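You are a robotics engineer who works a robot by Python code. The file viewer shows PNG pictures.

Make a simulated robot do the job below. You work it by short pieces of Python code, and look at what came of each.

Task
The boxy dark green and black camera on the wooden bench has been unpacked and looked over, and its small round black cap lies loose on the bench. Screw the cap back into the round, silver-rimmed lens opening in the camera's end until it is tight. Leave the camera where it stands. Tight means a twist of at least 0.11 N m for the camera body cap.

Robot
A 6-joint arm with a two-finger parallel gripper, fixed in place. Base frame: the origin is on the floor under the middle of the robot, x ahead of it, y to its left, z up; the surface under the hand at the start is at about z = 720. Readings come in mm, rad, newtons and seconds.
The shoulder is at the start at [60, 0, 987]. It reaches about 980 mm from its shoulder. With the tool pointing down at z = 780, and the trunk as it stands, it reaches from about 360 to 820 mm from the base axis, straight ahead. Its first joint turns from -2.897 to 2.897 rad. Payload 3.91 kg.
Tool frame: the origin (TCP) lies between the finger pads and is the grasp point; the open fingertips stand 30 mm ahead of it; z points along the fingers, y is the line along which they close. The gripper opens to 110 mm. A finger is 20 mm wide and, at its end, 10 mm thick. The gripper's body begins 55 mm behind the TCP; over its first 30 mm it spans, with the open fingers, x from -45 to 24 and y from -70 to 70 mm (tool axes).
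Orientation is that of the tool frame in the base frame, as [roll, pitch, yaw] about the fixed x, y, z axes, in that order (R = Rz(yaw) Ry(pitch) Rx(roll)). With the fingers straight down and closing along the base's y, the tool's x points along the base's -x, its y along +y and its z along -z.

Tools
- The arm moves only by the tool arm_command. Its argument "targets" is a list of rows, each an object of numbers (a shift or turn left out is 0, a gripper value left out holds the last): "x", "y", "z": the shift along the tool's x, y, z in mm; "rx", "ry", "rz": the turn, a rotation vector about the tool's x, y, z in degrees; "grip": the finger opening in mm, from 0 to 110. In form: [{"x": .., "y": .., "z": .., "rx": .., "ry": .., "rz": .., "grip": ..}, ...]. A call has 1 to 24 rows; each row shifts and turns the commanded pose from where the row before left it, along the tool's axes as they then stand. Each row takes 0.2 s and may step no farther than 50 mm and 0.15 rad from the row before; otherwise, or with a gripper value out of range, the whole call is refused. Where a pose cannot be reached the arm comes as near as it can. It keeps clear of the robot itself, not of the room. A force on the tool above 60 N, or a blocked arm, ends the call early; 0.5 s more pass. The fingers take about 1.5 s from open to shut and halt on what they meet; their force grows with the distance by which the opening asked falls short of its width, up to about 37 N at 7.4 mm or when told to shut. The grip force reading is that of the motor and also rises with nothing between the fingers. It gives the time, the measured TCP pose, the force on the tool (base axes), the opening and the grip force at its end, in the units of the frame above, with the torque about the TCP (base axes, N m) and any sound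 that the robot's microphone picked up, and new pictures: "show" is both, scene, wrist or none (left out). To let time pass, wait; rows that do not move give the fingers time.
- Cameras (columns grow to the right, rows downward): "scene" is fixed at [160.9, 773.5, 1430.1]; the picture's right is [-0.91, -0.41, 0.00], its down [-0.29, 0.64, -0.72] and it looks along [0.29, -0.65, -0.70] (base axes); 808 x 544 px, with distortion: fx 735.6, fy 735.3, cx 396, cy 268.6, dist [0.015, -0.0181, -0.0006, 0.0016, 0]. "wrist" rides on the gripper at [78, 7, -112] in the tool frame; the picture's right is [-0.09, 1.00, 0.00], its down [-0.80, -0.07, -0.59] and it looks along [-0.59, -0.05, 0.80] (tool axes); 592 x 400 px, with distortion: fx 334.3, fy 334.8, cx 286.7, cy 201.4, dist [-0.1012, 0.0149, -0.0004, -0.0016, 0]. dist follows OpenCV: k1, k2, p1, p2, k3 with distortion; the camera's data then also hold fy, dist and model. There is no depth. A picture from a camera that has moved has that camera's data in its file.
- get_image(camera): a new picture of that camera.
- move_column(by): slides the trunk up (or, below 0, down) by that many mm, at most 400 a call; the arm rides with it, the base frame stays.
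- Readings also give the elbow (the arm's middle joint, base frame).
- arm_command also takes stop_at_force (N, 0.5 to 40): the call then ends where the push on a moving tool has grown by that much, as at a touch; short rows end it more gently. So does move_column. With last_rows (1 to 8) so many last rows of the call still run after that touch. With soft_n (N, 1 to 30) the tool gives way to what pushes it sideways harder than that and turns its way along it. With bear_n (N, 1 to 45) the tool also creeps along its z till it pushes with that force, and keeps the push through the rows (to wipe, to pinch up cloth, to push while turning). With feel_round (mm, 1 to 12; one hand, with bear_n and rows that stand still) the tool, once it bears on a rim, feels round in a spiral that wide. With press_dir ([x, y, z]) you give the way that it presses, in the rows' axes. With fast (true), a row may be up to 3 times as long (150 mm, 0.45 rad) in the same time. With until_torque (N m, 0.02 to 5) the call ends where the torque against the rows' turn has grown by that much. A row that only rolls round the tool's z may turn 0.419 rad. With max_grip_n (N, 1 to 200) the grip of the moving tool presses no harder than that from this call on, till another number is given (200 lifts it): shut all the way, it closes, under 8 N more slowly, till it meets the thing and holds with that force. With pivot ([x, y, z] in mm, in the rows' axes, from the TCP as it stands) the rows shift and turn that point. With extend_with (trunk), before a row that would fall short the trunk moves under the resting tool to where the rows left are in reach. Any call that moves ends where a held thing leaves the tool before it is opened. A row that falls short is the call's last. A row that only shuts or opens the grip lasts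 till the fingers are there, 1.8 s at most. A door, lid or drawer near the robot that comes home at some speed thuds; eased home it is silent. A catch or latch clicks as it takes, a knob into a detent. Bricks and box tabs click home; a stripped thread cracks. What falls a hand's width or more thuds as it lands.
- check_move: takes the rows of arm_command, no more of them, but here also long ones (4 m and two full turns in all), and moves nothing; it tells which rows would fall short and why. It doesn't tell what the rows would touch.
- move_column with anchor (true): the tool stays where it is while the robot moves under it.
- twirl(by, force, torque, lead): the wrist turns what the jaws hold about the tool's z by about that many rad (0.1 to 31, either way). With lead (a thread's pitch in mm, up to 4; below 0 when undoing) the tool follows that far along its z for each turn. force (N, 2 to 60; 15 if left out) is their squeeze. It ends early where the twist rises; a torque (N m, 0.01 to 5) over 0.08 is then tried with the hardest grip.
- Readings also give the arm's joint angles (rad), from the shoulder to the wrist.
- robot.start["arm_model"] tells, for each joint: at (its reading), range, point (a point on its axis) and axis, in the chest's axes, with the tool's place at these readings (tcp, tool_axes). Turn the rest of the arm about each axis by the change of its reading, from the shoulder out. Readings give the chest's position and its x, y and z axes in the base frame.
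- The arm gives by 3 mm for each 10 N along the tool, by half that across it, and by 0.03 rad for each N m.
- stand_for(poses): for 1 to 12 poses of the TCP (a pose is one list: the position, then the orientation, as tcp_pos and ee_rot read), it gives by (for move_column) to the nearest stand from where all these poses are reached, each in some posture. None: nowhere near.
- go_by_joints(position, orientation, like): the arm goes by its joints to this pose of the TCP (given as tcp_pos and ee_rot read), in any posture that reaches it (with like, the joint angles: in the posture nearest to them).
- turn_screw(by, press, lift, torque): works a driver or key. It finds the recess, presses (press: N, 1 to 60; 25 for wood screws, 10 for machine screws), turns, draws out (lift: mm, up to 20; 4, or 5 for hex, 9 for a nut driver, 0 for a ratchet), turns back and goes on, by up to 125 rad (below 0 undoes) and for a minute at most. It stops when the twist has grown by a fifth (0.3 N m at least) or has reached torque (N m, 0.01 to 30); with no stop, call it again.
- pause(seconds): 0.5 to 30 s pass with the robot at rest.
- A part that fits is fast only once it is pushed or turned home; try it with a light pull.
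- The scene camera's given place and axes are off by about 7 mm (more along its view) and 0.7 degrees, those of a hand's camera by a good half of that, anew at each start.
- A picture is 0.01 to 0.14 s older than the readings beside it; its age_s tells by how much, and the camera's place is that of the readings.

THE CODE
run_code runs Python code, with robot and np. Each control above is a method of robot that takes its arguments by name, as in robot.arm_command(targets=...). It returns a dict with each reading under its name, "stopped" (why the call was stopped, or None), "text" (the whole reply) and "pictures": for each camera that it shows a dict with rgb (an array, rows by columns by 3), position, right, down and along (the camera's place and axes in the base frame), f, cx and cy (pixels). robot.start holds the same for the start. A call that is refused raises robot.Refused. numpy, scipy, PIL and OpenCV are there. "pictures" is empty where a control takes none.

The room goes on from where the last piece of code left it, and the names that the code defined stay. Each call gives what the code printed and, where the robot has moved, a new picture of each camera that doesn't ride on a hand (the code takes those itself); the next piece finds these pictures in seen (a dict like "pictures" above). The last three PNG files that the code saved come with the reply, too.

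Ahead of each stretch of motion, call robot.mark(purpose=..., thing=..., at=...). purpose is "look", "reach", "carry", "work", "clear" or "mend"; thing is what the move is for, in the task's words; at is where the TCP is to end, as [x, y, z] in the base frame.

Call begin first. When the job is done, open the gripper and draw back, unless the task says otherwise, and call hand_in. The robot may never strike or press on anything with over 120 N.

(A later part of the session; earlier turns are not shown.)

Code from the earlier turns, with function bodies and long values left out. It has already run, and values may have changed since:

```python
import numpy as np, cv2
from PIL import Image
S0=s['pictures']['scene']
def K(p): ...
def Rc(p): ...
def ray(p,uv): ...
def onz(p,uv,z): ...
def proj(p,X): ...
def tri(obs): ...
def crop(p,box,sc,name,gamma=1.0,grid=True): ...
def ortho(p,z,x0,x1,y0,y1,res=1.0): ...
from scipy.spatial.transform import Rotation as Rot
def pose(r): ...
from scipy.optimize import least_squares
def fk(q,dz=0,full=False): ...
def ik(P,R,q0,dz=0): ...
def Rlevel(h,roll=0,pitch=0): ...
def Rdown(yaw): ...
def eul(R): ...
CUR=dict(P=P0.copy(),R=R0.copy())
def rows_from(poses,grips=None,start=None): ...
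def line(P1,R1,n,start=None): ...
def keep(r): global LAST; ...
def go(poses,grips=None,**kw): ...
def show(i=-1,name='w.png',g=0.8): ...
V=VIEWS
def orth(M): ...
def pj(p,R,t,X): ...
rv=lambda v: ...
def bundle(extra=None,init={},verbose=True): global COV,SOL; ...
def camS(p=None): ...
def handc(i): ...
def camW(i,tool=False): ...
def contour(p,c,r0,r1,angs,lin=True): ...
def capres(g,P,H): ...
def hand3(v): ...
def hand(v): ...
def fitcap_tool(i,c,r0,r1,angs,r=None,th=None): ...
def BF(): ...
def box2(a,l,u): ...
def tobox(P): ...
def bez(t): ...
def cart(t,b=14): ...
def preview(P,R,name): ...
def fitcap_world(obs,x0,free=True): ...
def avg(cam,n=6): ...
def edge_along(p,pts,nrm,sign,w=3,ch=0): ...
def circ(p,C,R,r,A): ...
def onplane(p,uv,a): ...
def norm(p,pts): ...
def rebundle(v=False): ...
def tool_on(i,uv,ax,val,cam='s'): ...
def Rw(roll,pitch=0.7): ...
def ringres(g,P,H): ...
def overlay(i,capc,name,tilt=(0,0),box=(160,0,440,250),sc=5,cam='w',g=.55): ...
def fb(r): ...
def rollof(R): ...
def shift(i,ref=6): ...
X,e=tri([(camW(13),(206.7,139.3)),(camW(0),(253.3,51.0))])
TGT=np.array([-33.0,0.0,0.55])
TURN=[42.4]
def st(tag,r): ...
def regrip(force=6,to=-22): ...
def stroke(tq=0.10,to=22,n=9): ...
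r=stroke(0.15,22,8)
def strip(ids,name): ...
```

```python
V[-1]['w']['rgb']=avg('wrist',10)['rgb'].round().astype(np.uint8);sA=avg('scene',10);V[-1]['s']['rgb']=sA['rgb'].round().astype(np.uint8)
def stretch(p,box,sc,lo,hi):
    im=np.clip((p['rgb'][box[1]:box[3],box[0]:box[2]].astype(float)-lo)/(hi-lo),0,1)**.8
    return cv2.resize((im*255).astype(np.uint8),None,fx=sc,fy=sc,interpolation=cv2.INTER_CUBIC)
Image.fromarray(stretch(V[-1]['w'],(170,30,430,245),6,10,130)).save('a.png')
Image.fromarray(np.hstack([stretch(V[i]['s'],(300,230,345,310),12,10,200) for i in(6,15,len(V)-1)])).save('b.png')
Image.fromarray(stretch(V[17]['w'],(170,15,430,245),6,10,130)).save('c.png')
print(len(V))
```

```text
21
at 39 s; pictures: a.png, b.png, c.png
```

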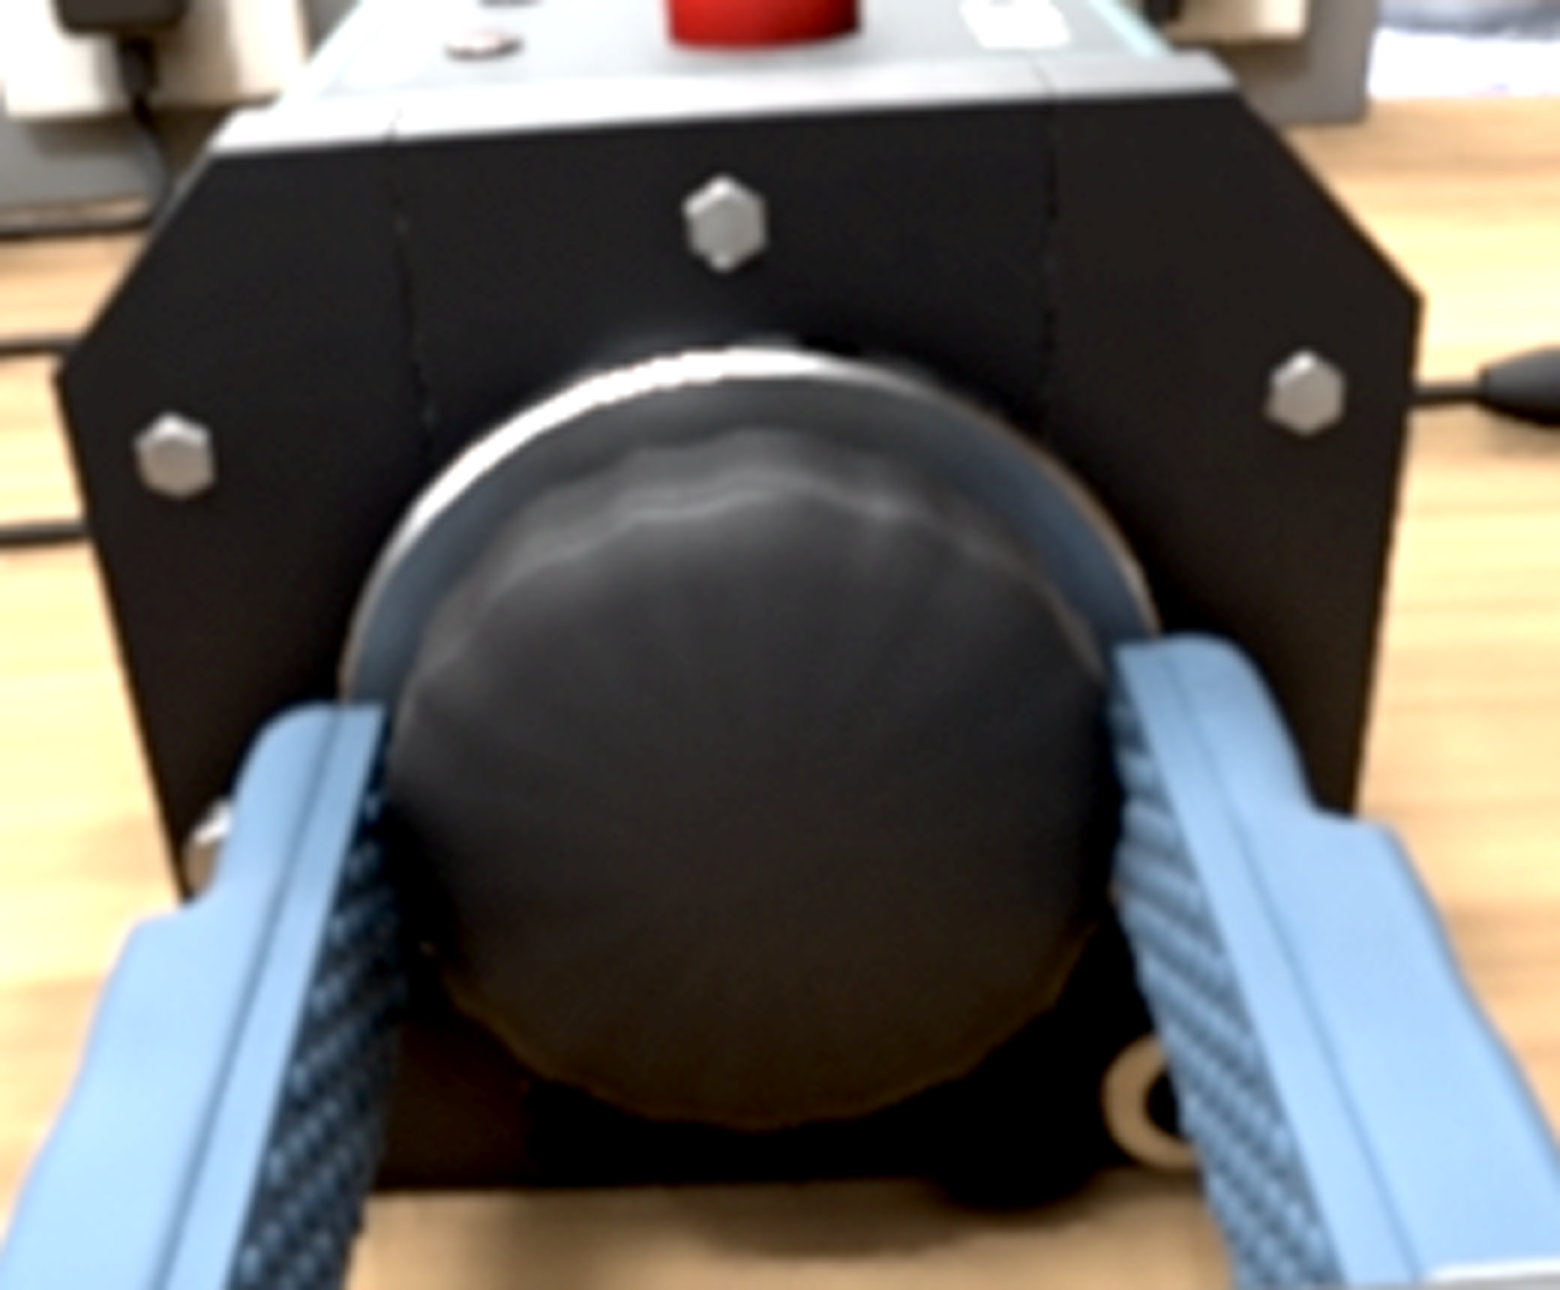

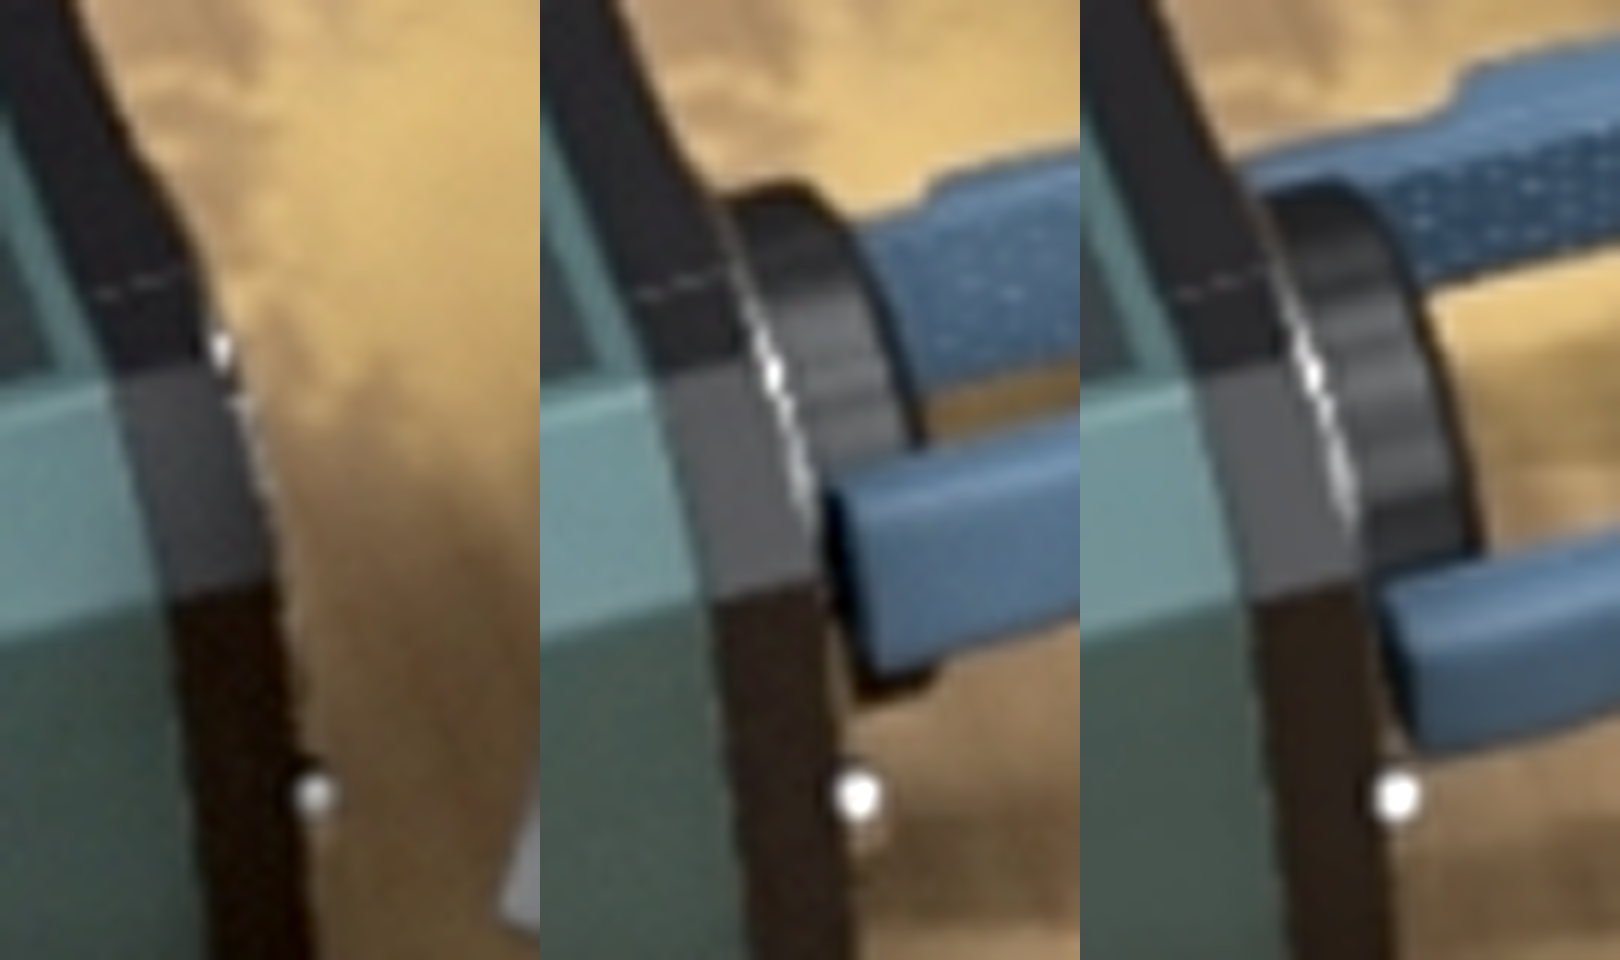

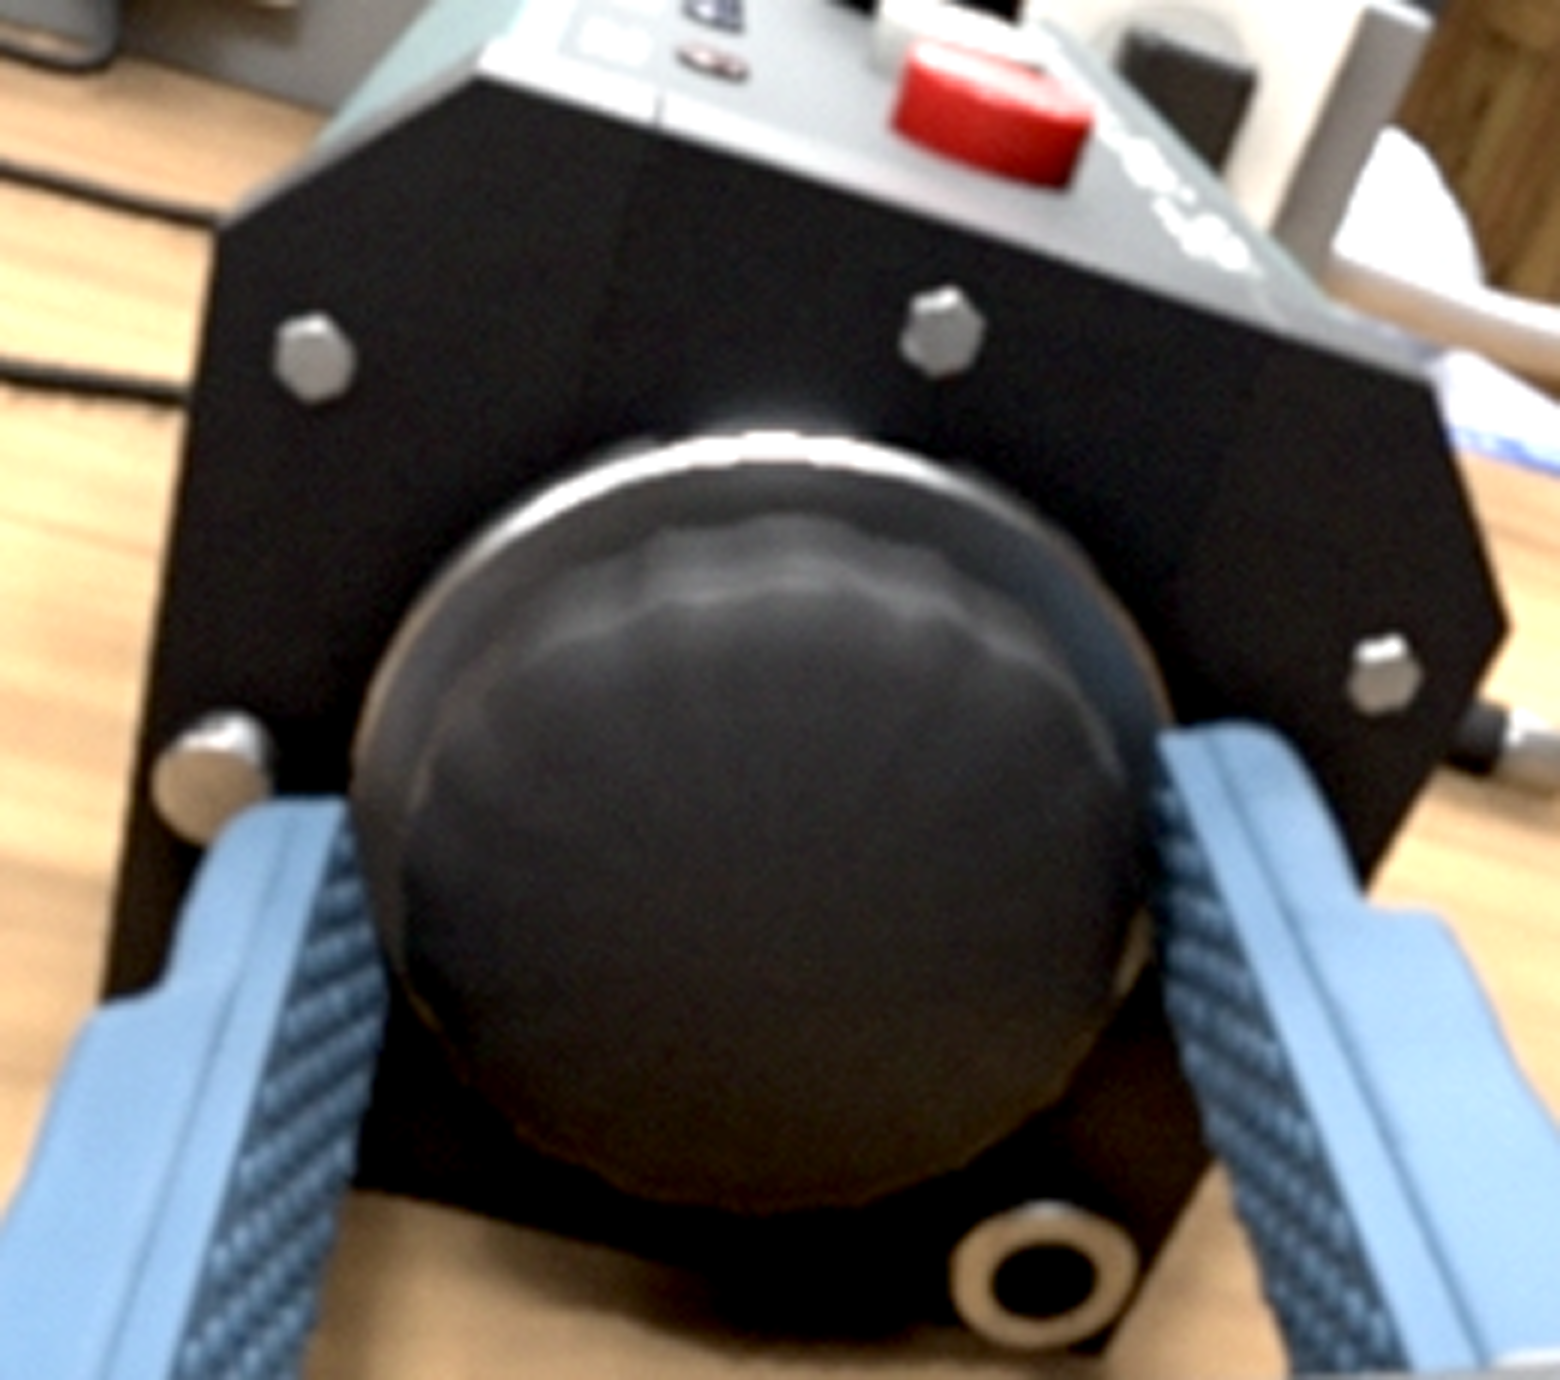

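```python
robot.mark(purpose='work',thing='small round black cap',at=box2(*TGT).round().tolist())
def snug(deg,n,**kw):
    r0=rollof(hand(V[-1])[1])[0]
    r=robot.arm_command(targets=[dict(rz=deg/n,grip=0)]*n,**kw);P,R=st('snug',r);TURN.append(rollof(R)[0]-r0);print('total',round(sum(TURN),1),shift(-1));return r
r=snug(4,5,max_grip_n=11,until_torque=0.36);print(r['text'])
strip([-2,-1],'a.png')
```

```text
snug t 40.2 [-32.06  -0.35   1.5 ] [-0.1   0.58  0.04] (array([ 0.07, -0.07,  3.3 ]), array([ 0.042,  0.   , -0.01 ])) w 56.8 10.4 stopped in row 5: the torque grew by the amount asked; the commanded pose is now the measured one []
total 64.0 [array([ 0.16, -0.02]), array([0.1 , 0.03])]
time: 40.2
tcp_pos: [503.2, 192.9, 769.3]
ee_rot: [2.893, -1.558, 1.022]
wrist_force: [0.1, 0.0, 3.3]
wrist_torque: [0.03, 0.03, -0.01]
width: 56.8
gripper_force: 10.4
joint angles: [-0.164, 1.094, 0.0, 2.342, 2.508, 1.803, -0.175]
elbow: [429.7, 63.7, 1137.3]
joints allow a turn about the tool's z of: [3.142, -2.793]
trunk travel left (down, up): [-412.0, 198.0]
chest position: [0.2, 1.9, 987.2]
chest axes: [[1.0, 0.0, -0.0001], [0.0, 1.0, 0.0], [0.0001, 0.0, 1.0]]
stopped in row 5: the torque grew by the amount asked; the commanded pose is now the measured one
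at 40 s; pictures: scene, a.png
```

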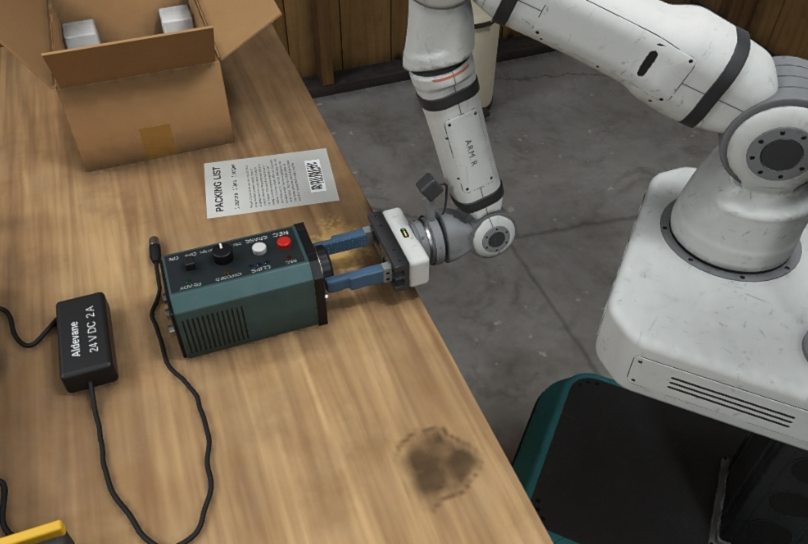

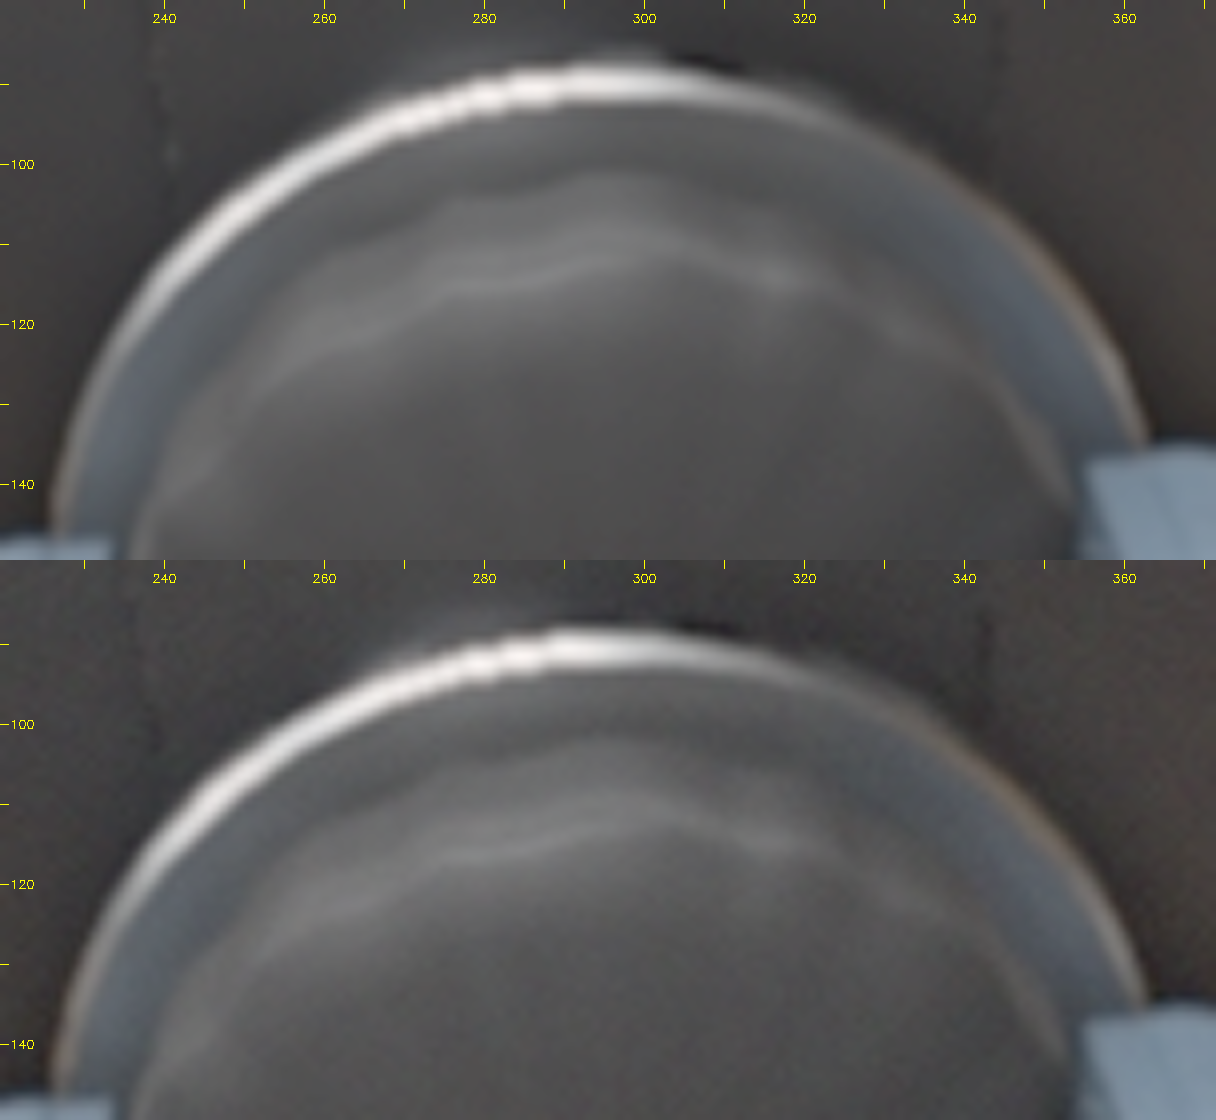

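```python
robot.mark(purpose='work',thing='small round black cap',at=box2(*TGT).round().tolist())
r=snug(2.0,3,max_grip_n=8);print(r['text'])
strip([-2,-1],'a.png')
```

```text
snug t 41.0 [-32.36  -0.61   0.7 ] [0.73 0.57 0.15] (array([-0.5 ,  0.63,  1.1 ]), array([-0.382, -0.004, -0.01 ])) w 57.0 10.9 None []
total 64.9 [array([ 0.16, -0.03]), array([0.1 , 0.03])]
time: 41.0
tcp_pos: [503.3, 192.8, 769.1]
ee_rot: [-2.178, -1.555, -0.185]
wrist_force: [-0.8, 0.1, 1.1]
wrist_torque: [-0.27, -0.27, -0.01]
width: 57.0
gripper_force: 10.9
joint angles: [-0.164, 1.094, 0.0, 2.342, 2.508, 1.801, -0.161]
elbow: [429.7, 63.7, 1137.3]
joints allow a turn about the tool's z of: [3.142, -2.793]
trunk travel left (down, up): [-412.0, 198.0]
chest position: [0.2, 2.0, 987.1]
chest axes: [[1.0, 0.0, -0.0001], [0.0, 1.0, -0.0001], [0.0001, 0.0001, 1.0]]
at 41 s; pictures: scene, a.png
```

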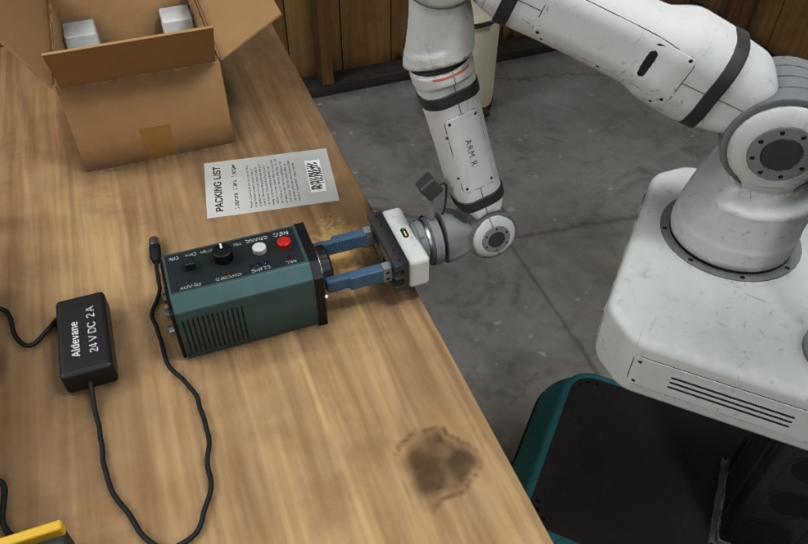

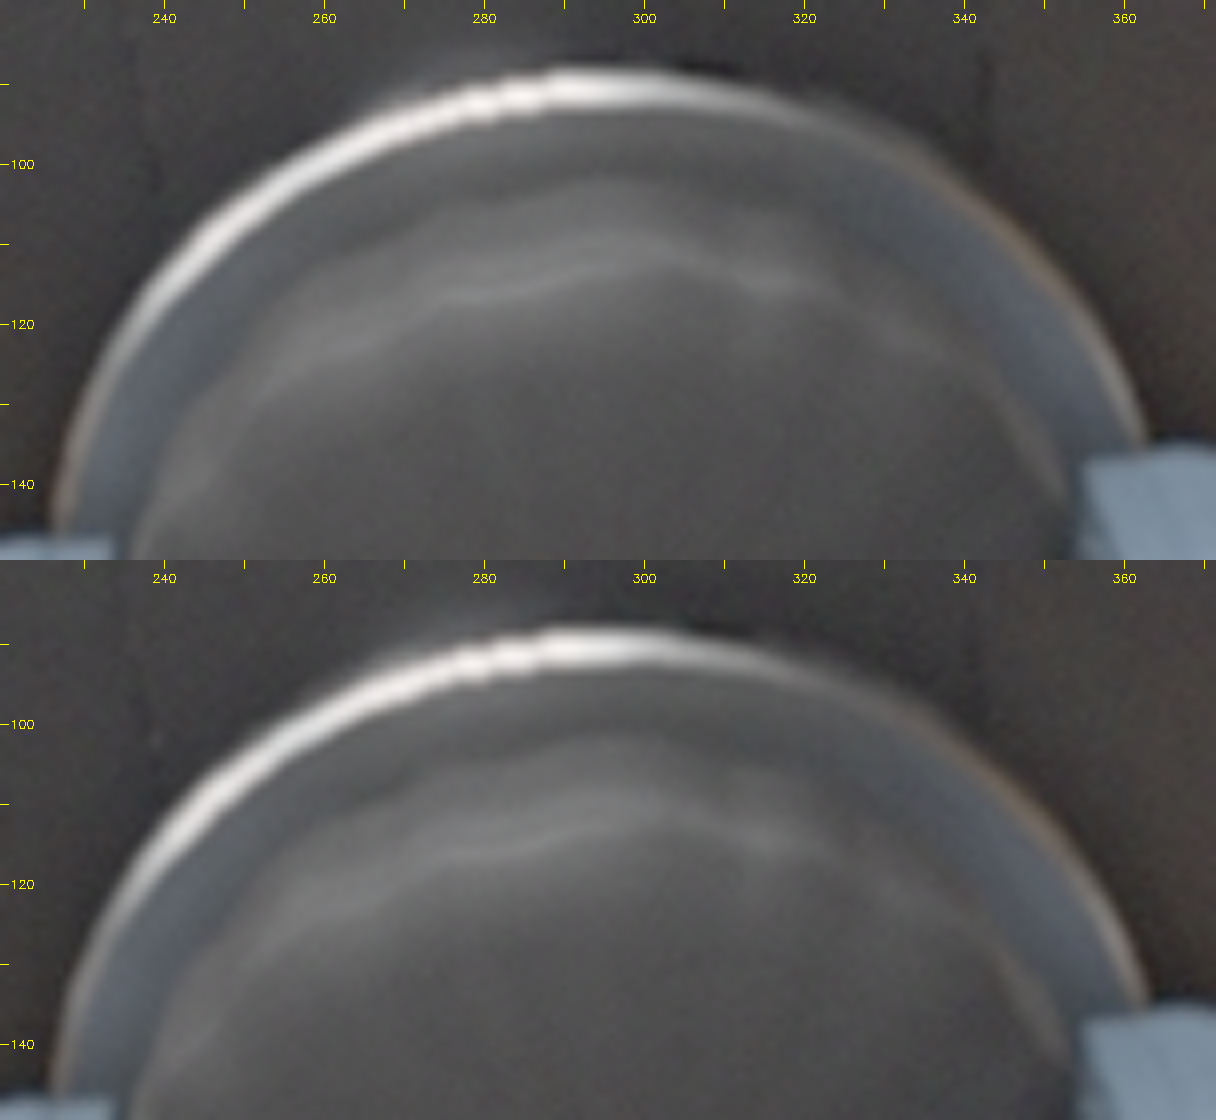

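```python
P,R=hand(V[-1]);CUR['P'],CUR['R']=P,R
Pe=box2(-88,0,28)
robot.mark(purpose='clear',thing='small round black cap',at=Pe.round().tolist())
pp=[(P,R)]+[((1-t)**2*P+2*t*(1-t)*box2(-68,0,4)+t*t*Pe,R) for t in(.1,.28,.5,.72,.9,1)]
ck=robot.check_move(targets=rows_from(pp))['text'];print(ck)
if ck.startswith('every'):
    go(pp,[66,70,75,80,80,80,80])
    V[-1]['w']['rgb']=avg('wrist',8)['rgb'].round().astype(np.uint8);V[-1]['s']['rgb']=avg('scene',10)['rgb'].round().astype(np.uint8)
    print(tobox(hand(V[-1])[0]),shift(-1))
    crop(V[-1]['w'],(160,0,440,250),5,'a.png',.55)
    Image.fromarray(np.hstack([stretch(V[i]['s'],(295,225,350,315),12,10,200) for i in(6,len(V)-1)])).save('b.png')
```

```text
every row is in reach
time: 43.0
tcp_pos: [463.4, 154.7, 796.8]
ee_rot: [-1.938, -1.541, -0.428]
wrist_force: [0.1, -0.5, -0.6]
wrist_torque: [0.03, 0.03, 0.01]
width: 79.5
gripper_force: 0.1
joint angles: [-0.042, 1.045, 0.0, 2.491, 2.37, 1.85, -0.244]
elbow: [425.9, 14.3, 1152.8]
joints allow a turn about the tool's z of: [3.142, -2.618]
trunk travel left (down, up): [-412.0, 198.0]
chest position: [0.2, 1.9, 987.2]
chest axes: [[1.0, 0.0, -0.0001], [0.0, 1.0, 0.0], [0.0001, 0.0, 1.0]]
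err [ 0.33   0.195 -0.438] [ 0.585  0.639 -0.183]
[-87.289  -0.107  27.57 ] [array([0.18, 0.  ]), array([0.1 , 0.03])]
at 43 s; pictures: scene, a.png, b.png
```

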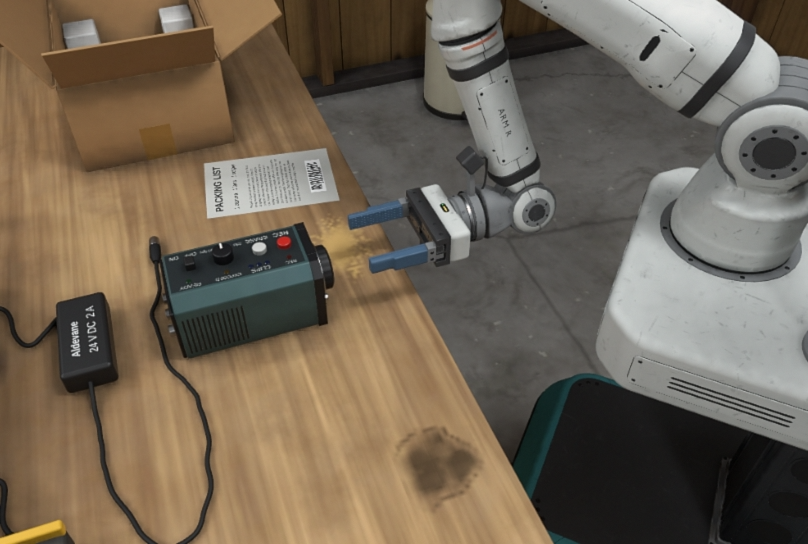

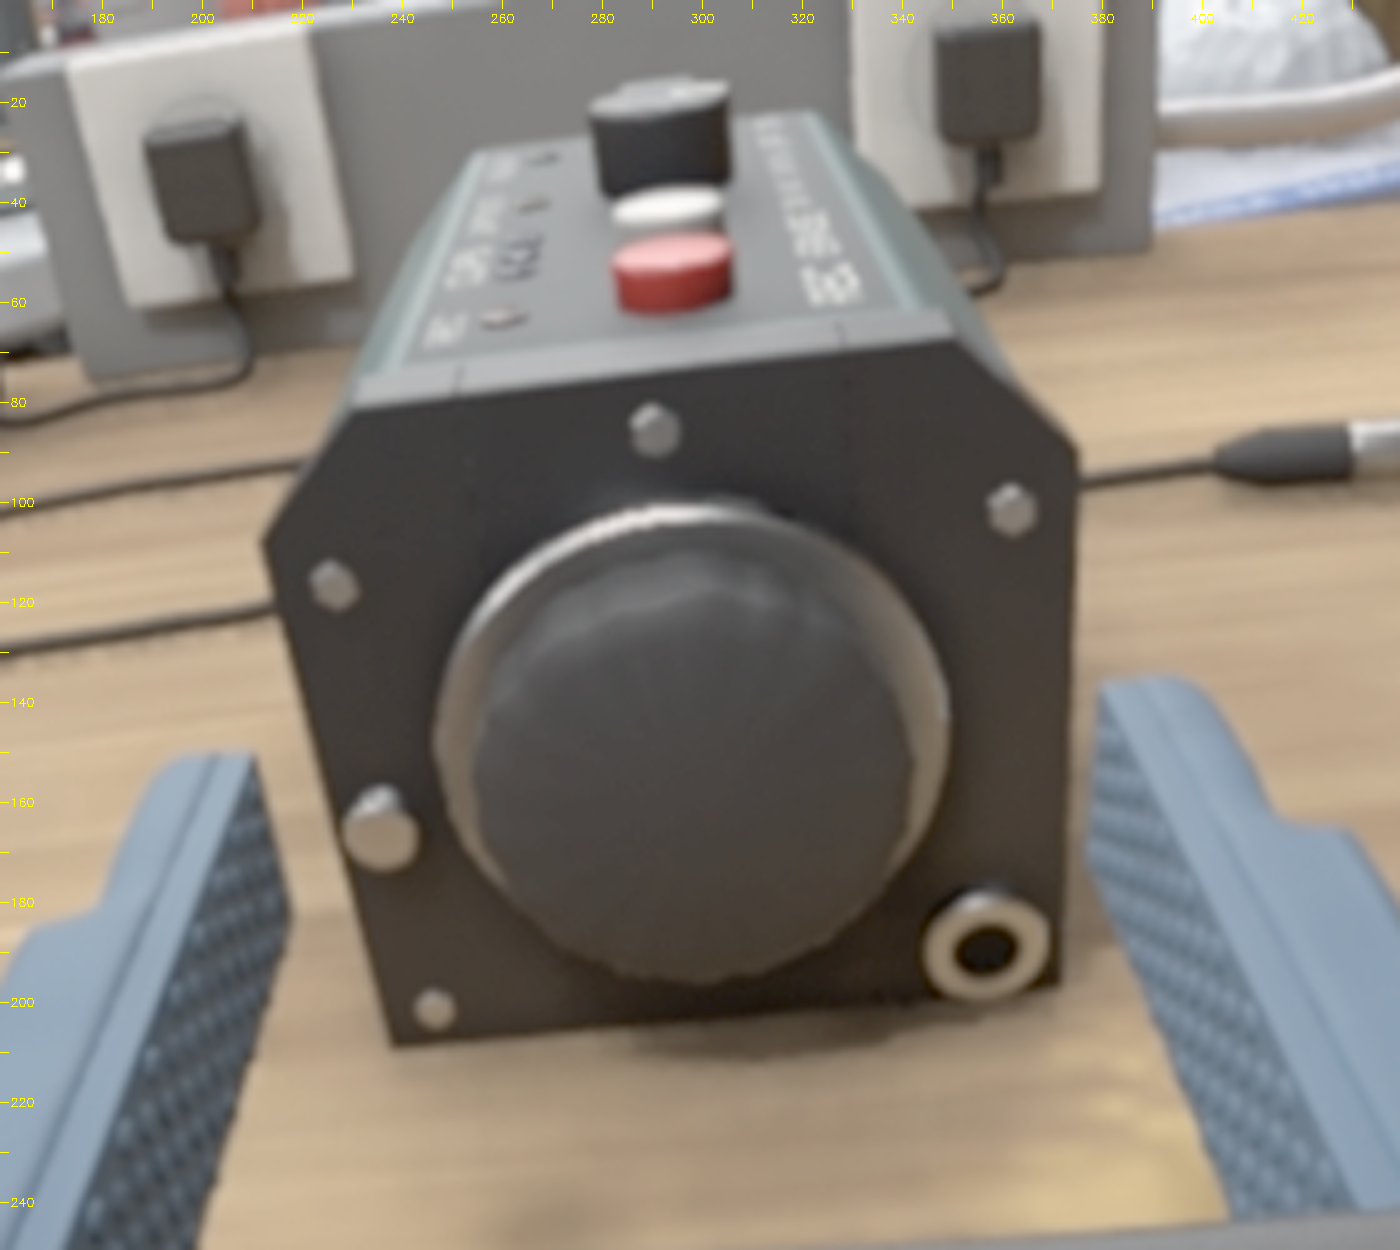

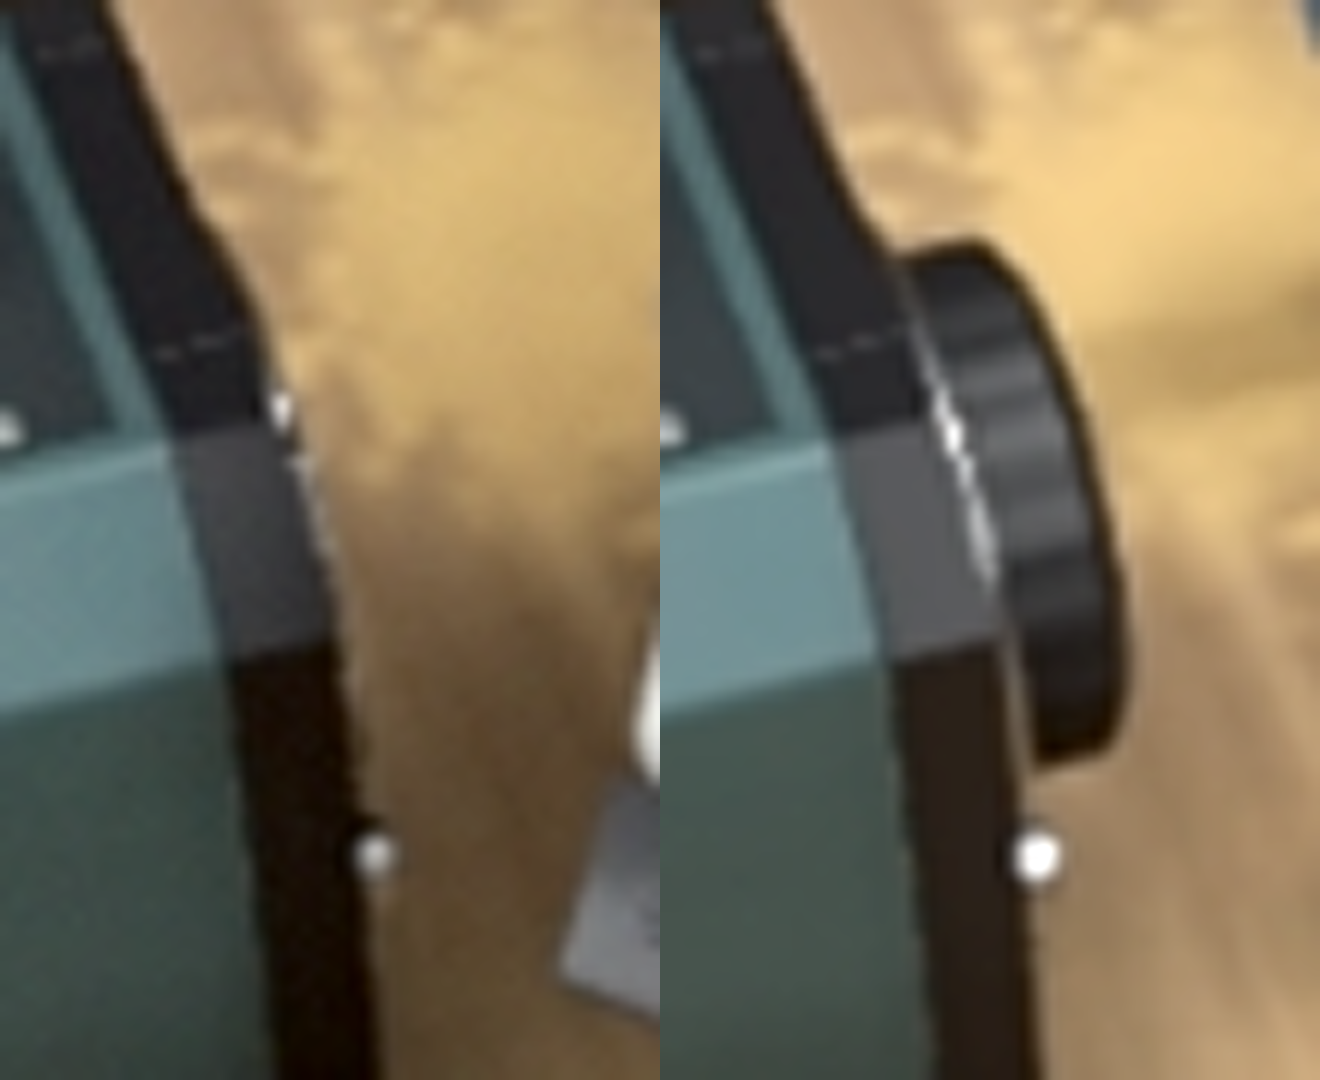

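```python
i=len(V)-1;ps=camS(V[i]['s']);Rl=Rlevel(SOL['ring'][3]);C=SOL['ring'][:3]
def sil(p,Cc,r,A):
    a,_=circ(p,Cc,Rl,r,A);a2,_=circ(p,Cc,Rl,r,A+.01);t=a2-a;n=np.c_[t[:,1],-t[:,0]];n/=np.linalg.norm(n,axis=1)[:,None];n*=np.sign(n[:,:1])
    return edge_along(p,a,n,1,3)[0]
A=np.radians(np.arange(-115,30,5.));pts=sil(ps,C-Rl[:,2]*11.5,28.8,A)
def f(x):
    Rr=Rl@rv(np.radians([x[1]*.707,-x[1]*.707,0]));c_=circ(ps,C+Rl[:,2]*x[0],Rr,28.8,np.radians(np.arange(-135,46,.5)))[0]
    o=np.argsort(c_[:,1]);return pts[:,0]-np.interp(pts[:,1],c_[o,1],c_[o,0])
s=least_squares(f,[-11,0],loss='soft_l1',f_scale=.3);print('cap top offset, tilt deg',s.x,np.std(s.fun))
p6=camS(V[12]['s']);pts=sil(p6,C,34.8,np.radians(np.arange(-4,24,3.)))
def f2(x):
    c_=circ(p6,C+Rl[:,2]*x[0],Rl,34.8,np.radians(np.arange(-135,44,.5)))[0];o=np.argsort(c_[:,1]);return pts[:,0]-np.interp(pts[:,1],c_[o,1],c_[o,0])
s=least_squares(f2,[0.],loss='soft_l1',f_scale=.3);print('bare ring face offset',s.x,np.std(s.fun))
Image.fromarray(np.hstack([S0['rgb'][200:370,140:350],V[i]['s']['rgb'][200:370,140:350]])).resize((1680,680),Image.LANCZOS).save('a.png')
```

```text
cap top offset, tilt deg [-14.12   -0.024] 0.637223005277066
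bare ring face offset [-0.303] 0.1580882869095689
at 43 s; pictures: a.png
```

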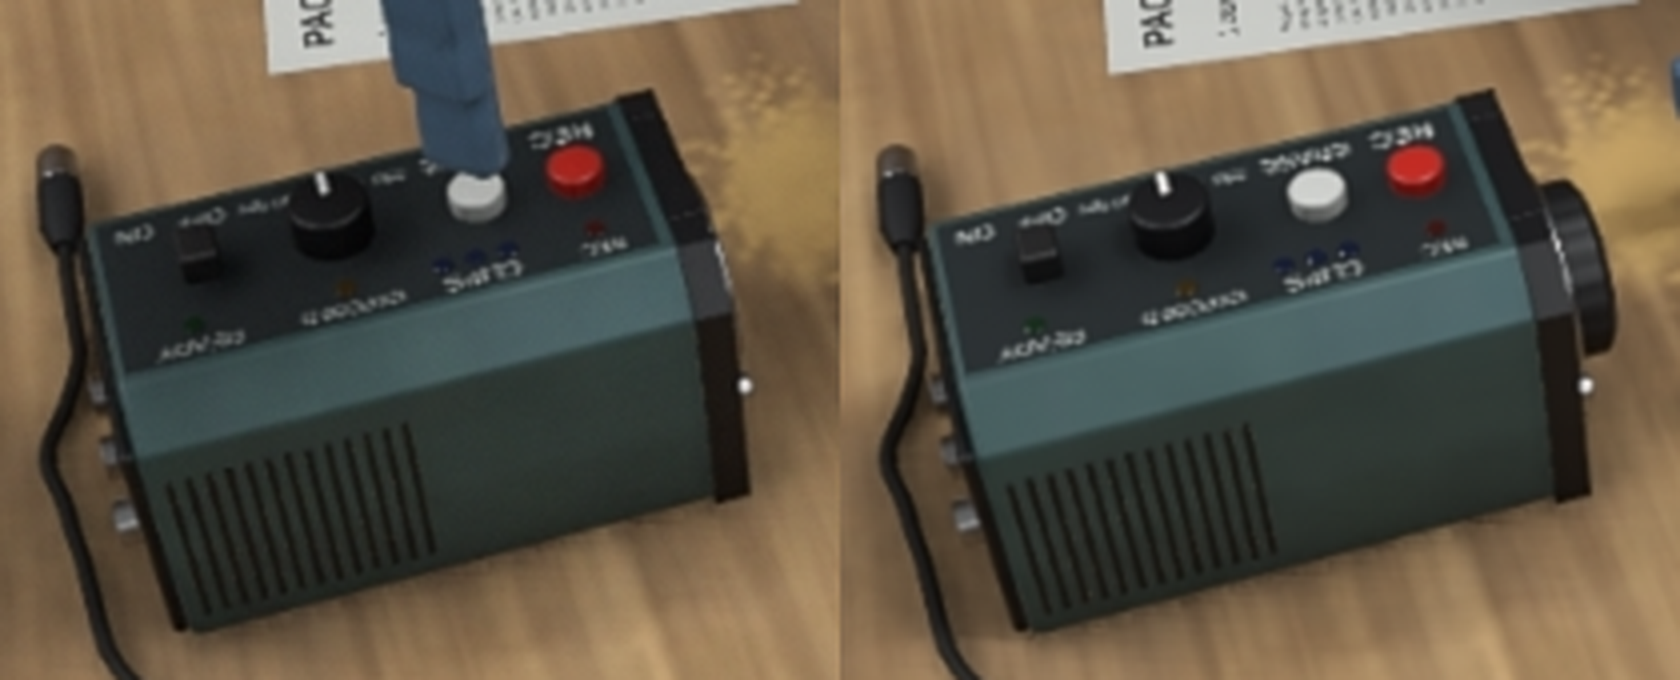

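```python
def fit_edge(p,Cc,Rr,r,z0,A,sign=1,w=2.5,ch=0):
    a,_=circ(p,Cc+Rr[:,2]*z0,Rr,r,A);a2,_=circ(p,Cc+Rr[:,2]*z0,Rr,r,A+.01);t=a2-a;n=np.c_[t[:,1],-t[:,0]];n/=np.linalg.norm(n,axis=1)[:,None];n*=np.sign(n[:,:1])
    e,stg=edge_along(p,a,n,sign,w,ch);b,_=circ(p,Cc+Rr[:,2]*(z0+1),Rr,r,A)
    z=z0+((e-a)*n).sum(1)/((b-a)*n).sum(1);return np.median(z).round(2),z.std().round(2)
Pq,Rq=handc(13);p13=camS(V[13]['s']);Rr=Rq@rv([0,0,np.radians(21)])
A=np.radians(np.arange(-65,0,5.))
print('v13 top',fit_edge(p13,Pq+Rq[:,0]*.5,Rr,28.8,19,A),'under near',fit_edge(p13,Pq+Rq[:,0]*.5,Rr,28.8,31,A))
Pq,Rq=handc(12);p12=camS(V[12]['s'])
print('v12 top',fit_edge(p12,Pq+Rq[:,0]*.5,Rq,28.8,20,A),'under near',fit_edge(p12,Pq+Rq[:,0]*.5,Rq,28.8,31,A,1,2,2),'under far',fit_edge(p12,Pq+Rq[:,0]*.5,Rq,28.8,31,A+np.pi-.2,-1))
for j in(14,15,17,19,20,22,len(V)-1): print(j,'top',fit_edge(camS(V[j]['s']),C,Rl,28.8,-13.5,np.radians(np.arange(-45,-15,3.))))
for j in(0,6,11,12): print(j,'ring',fit_edge(camS(V[j]['s']),C,Rl,34.8,0,np.radians(np.arange(-8,16,3.))))
Image.fromarray(np.hstack([stretch(V[j]['s'],(305,235,345,300),14,10,200) for j in(13,14,len(V)-1)])).save('b.png')
```

```text
v13 top (np.float64(17.72), np.float64(0.17)) under near (np.float64(30.87), np.float64(0.14))
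v12 top (np.float64(18.85), np.float64(0.33)) under near (np.float64(31.0), np.float64(0.34)) under far (np.float64(30.87), np.float64(0.14))
14 top (np.float64(-14.96), np.float64(0.07))
15 top (np.float64(-14.94), np.float64(0.11))
17 top (np.float64(-14.77), np.float64(0.07))
19 top (np.float64(-14.68), np.float64(0.09))
20 top (np.float64(-14.65), np.float64(0.1))
22 top (np.float64(-14.59), np.float64(0.11))
23 top (np.float64(-14.65), np.float64(0.11))
0 ring (np.float64(-0.45), np.float64(0.25))
6 ring (np.float64(-0.32), np.float64(0.17))
11 ring (np.float64(-0.26), np.float64(0.2))
12 ring (np.float64(-0.48), np.float64(0.19))
at 43 s; pictures: b.png
```

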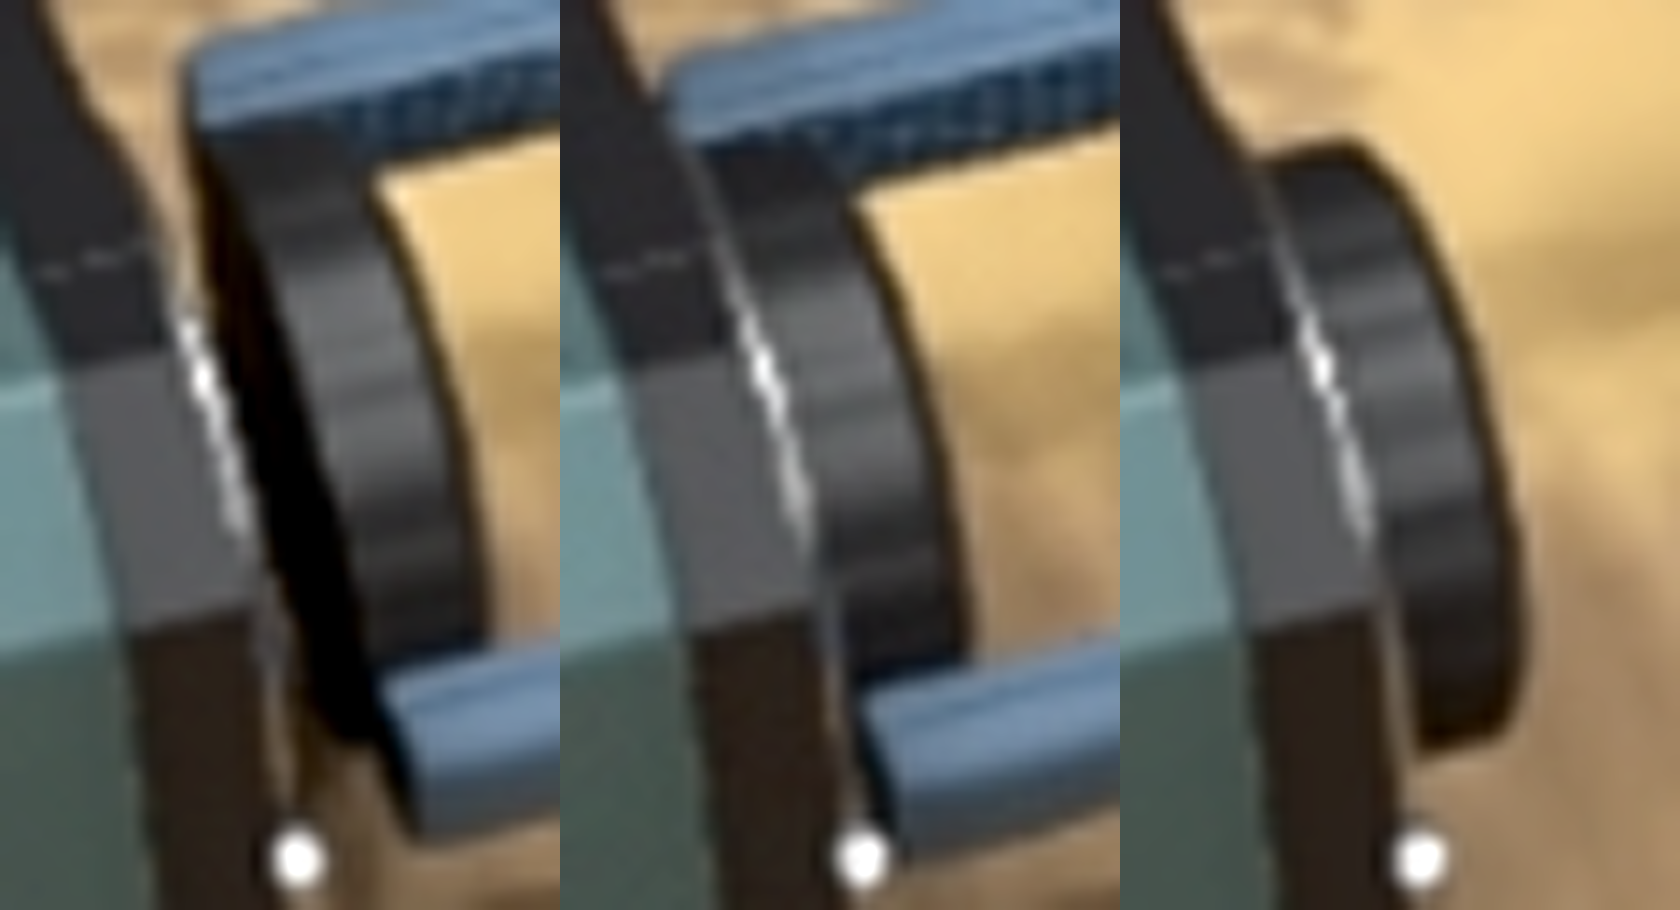

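Request:
hand_in()

```text
Handed in.
```

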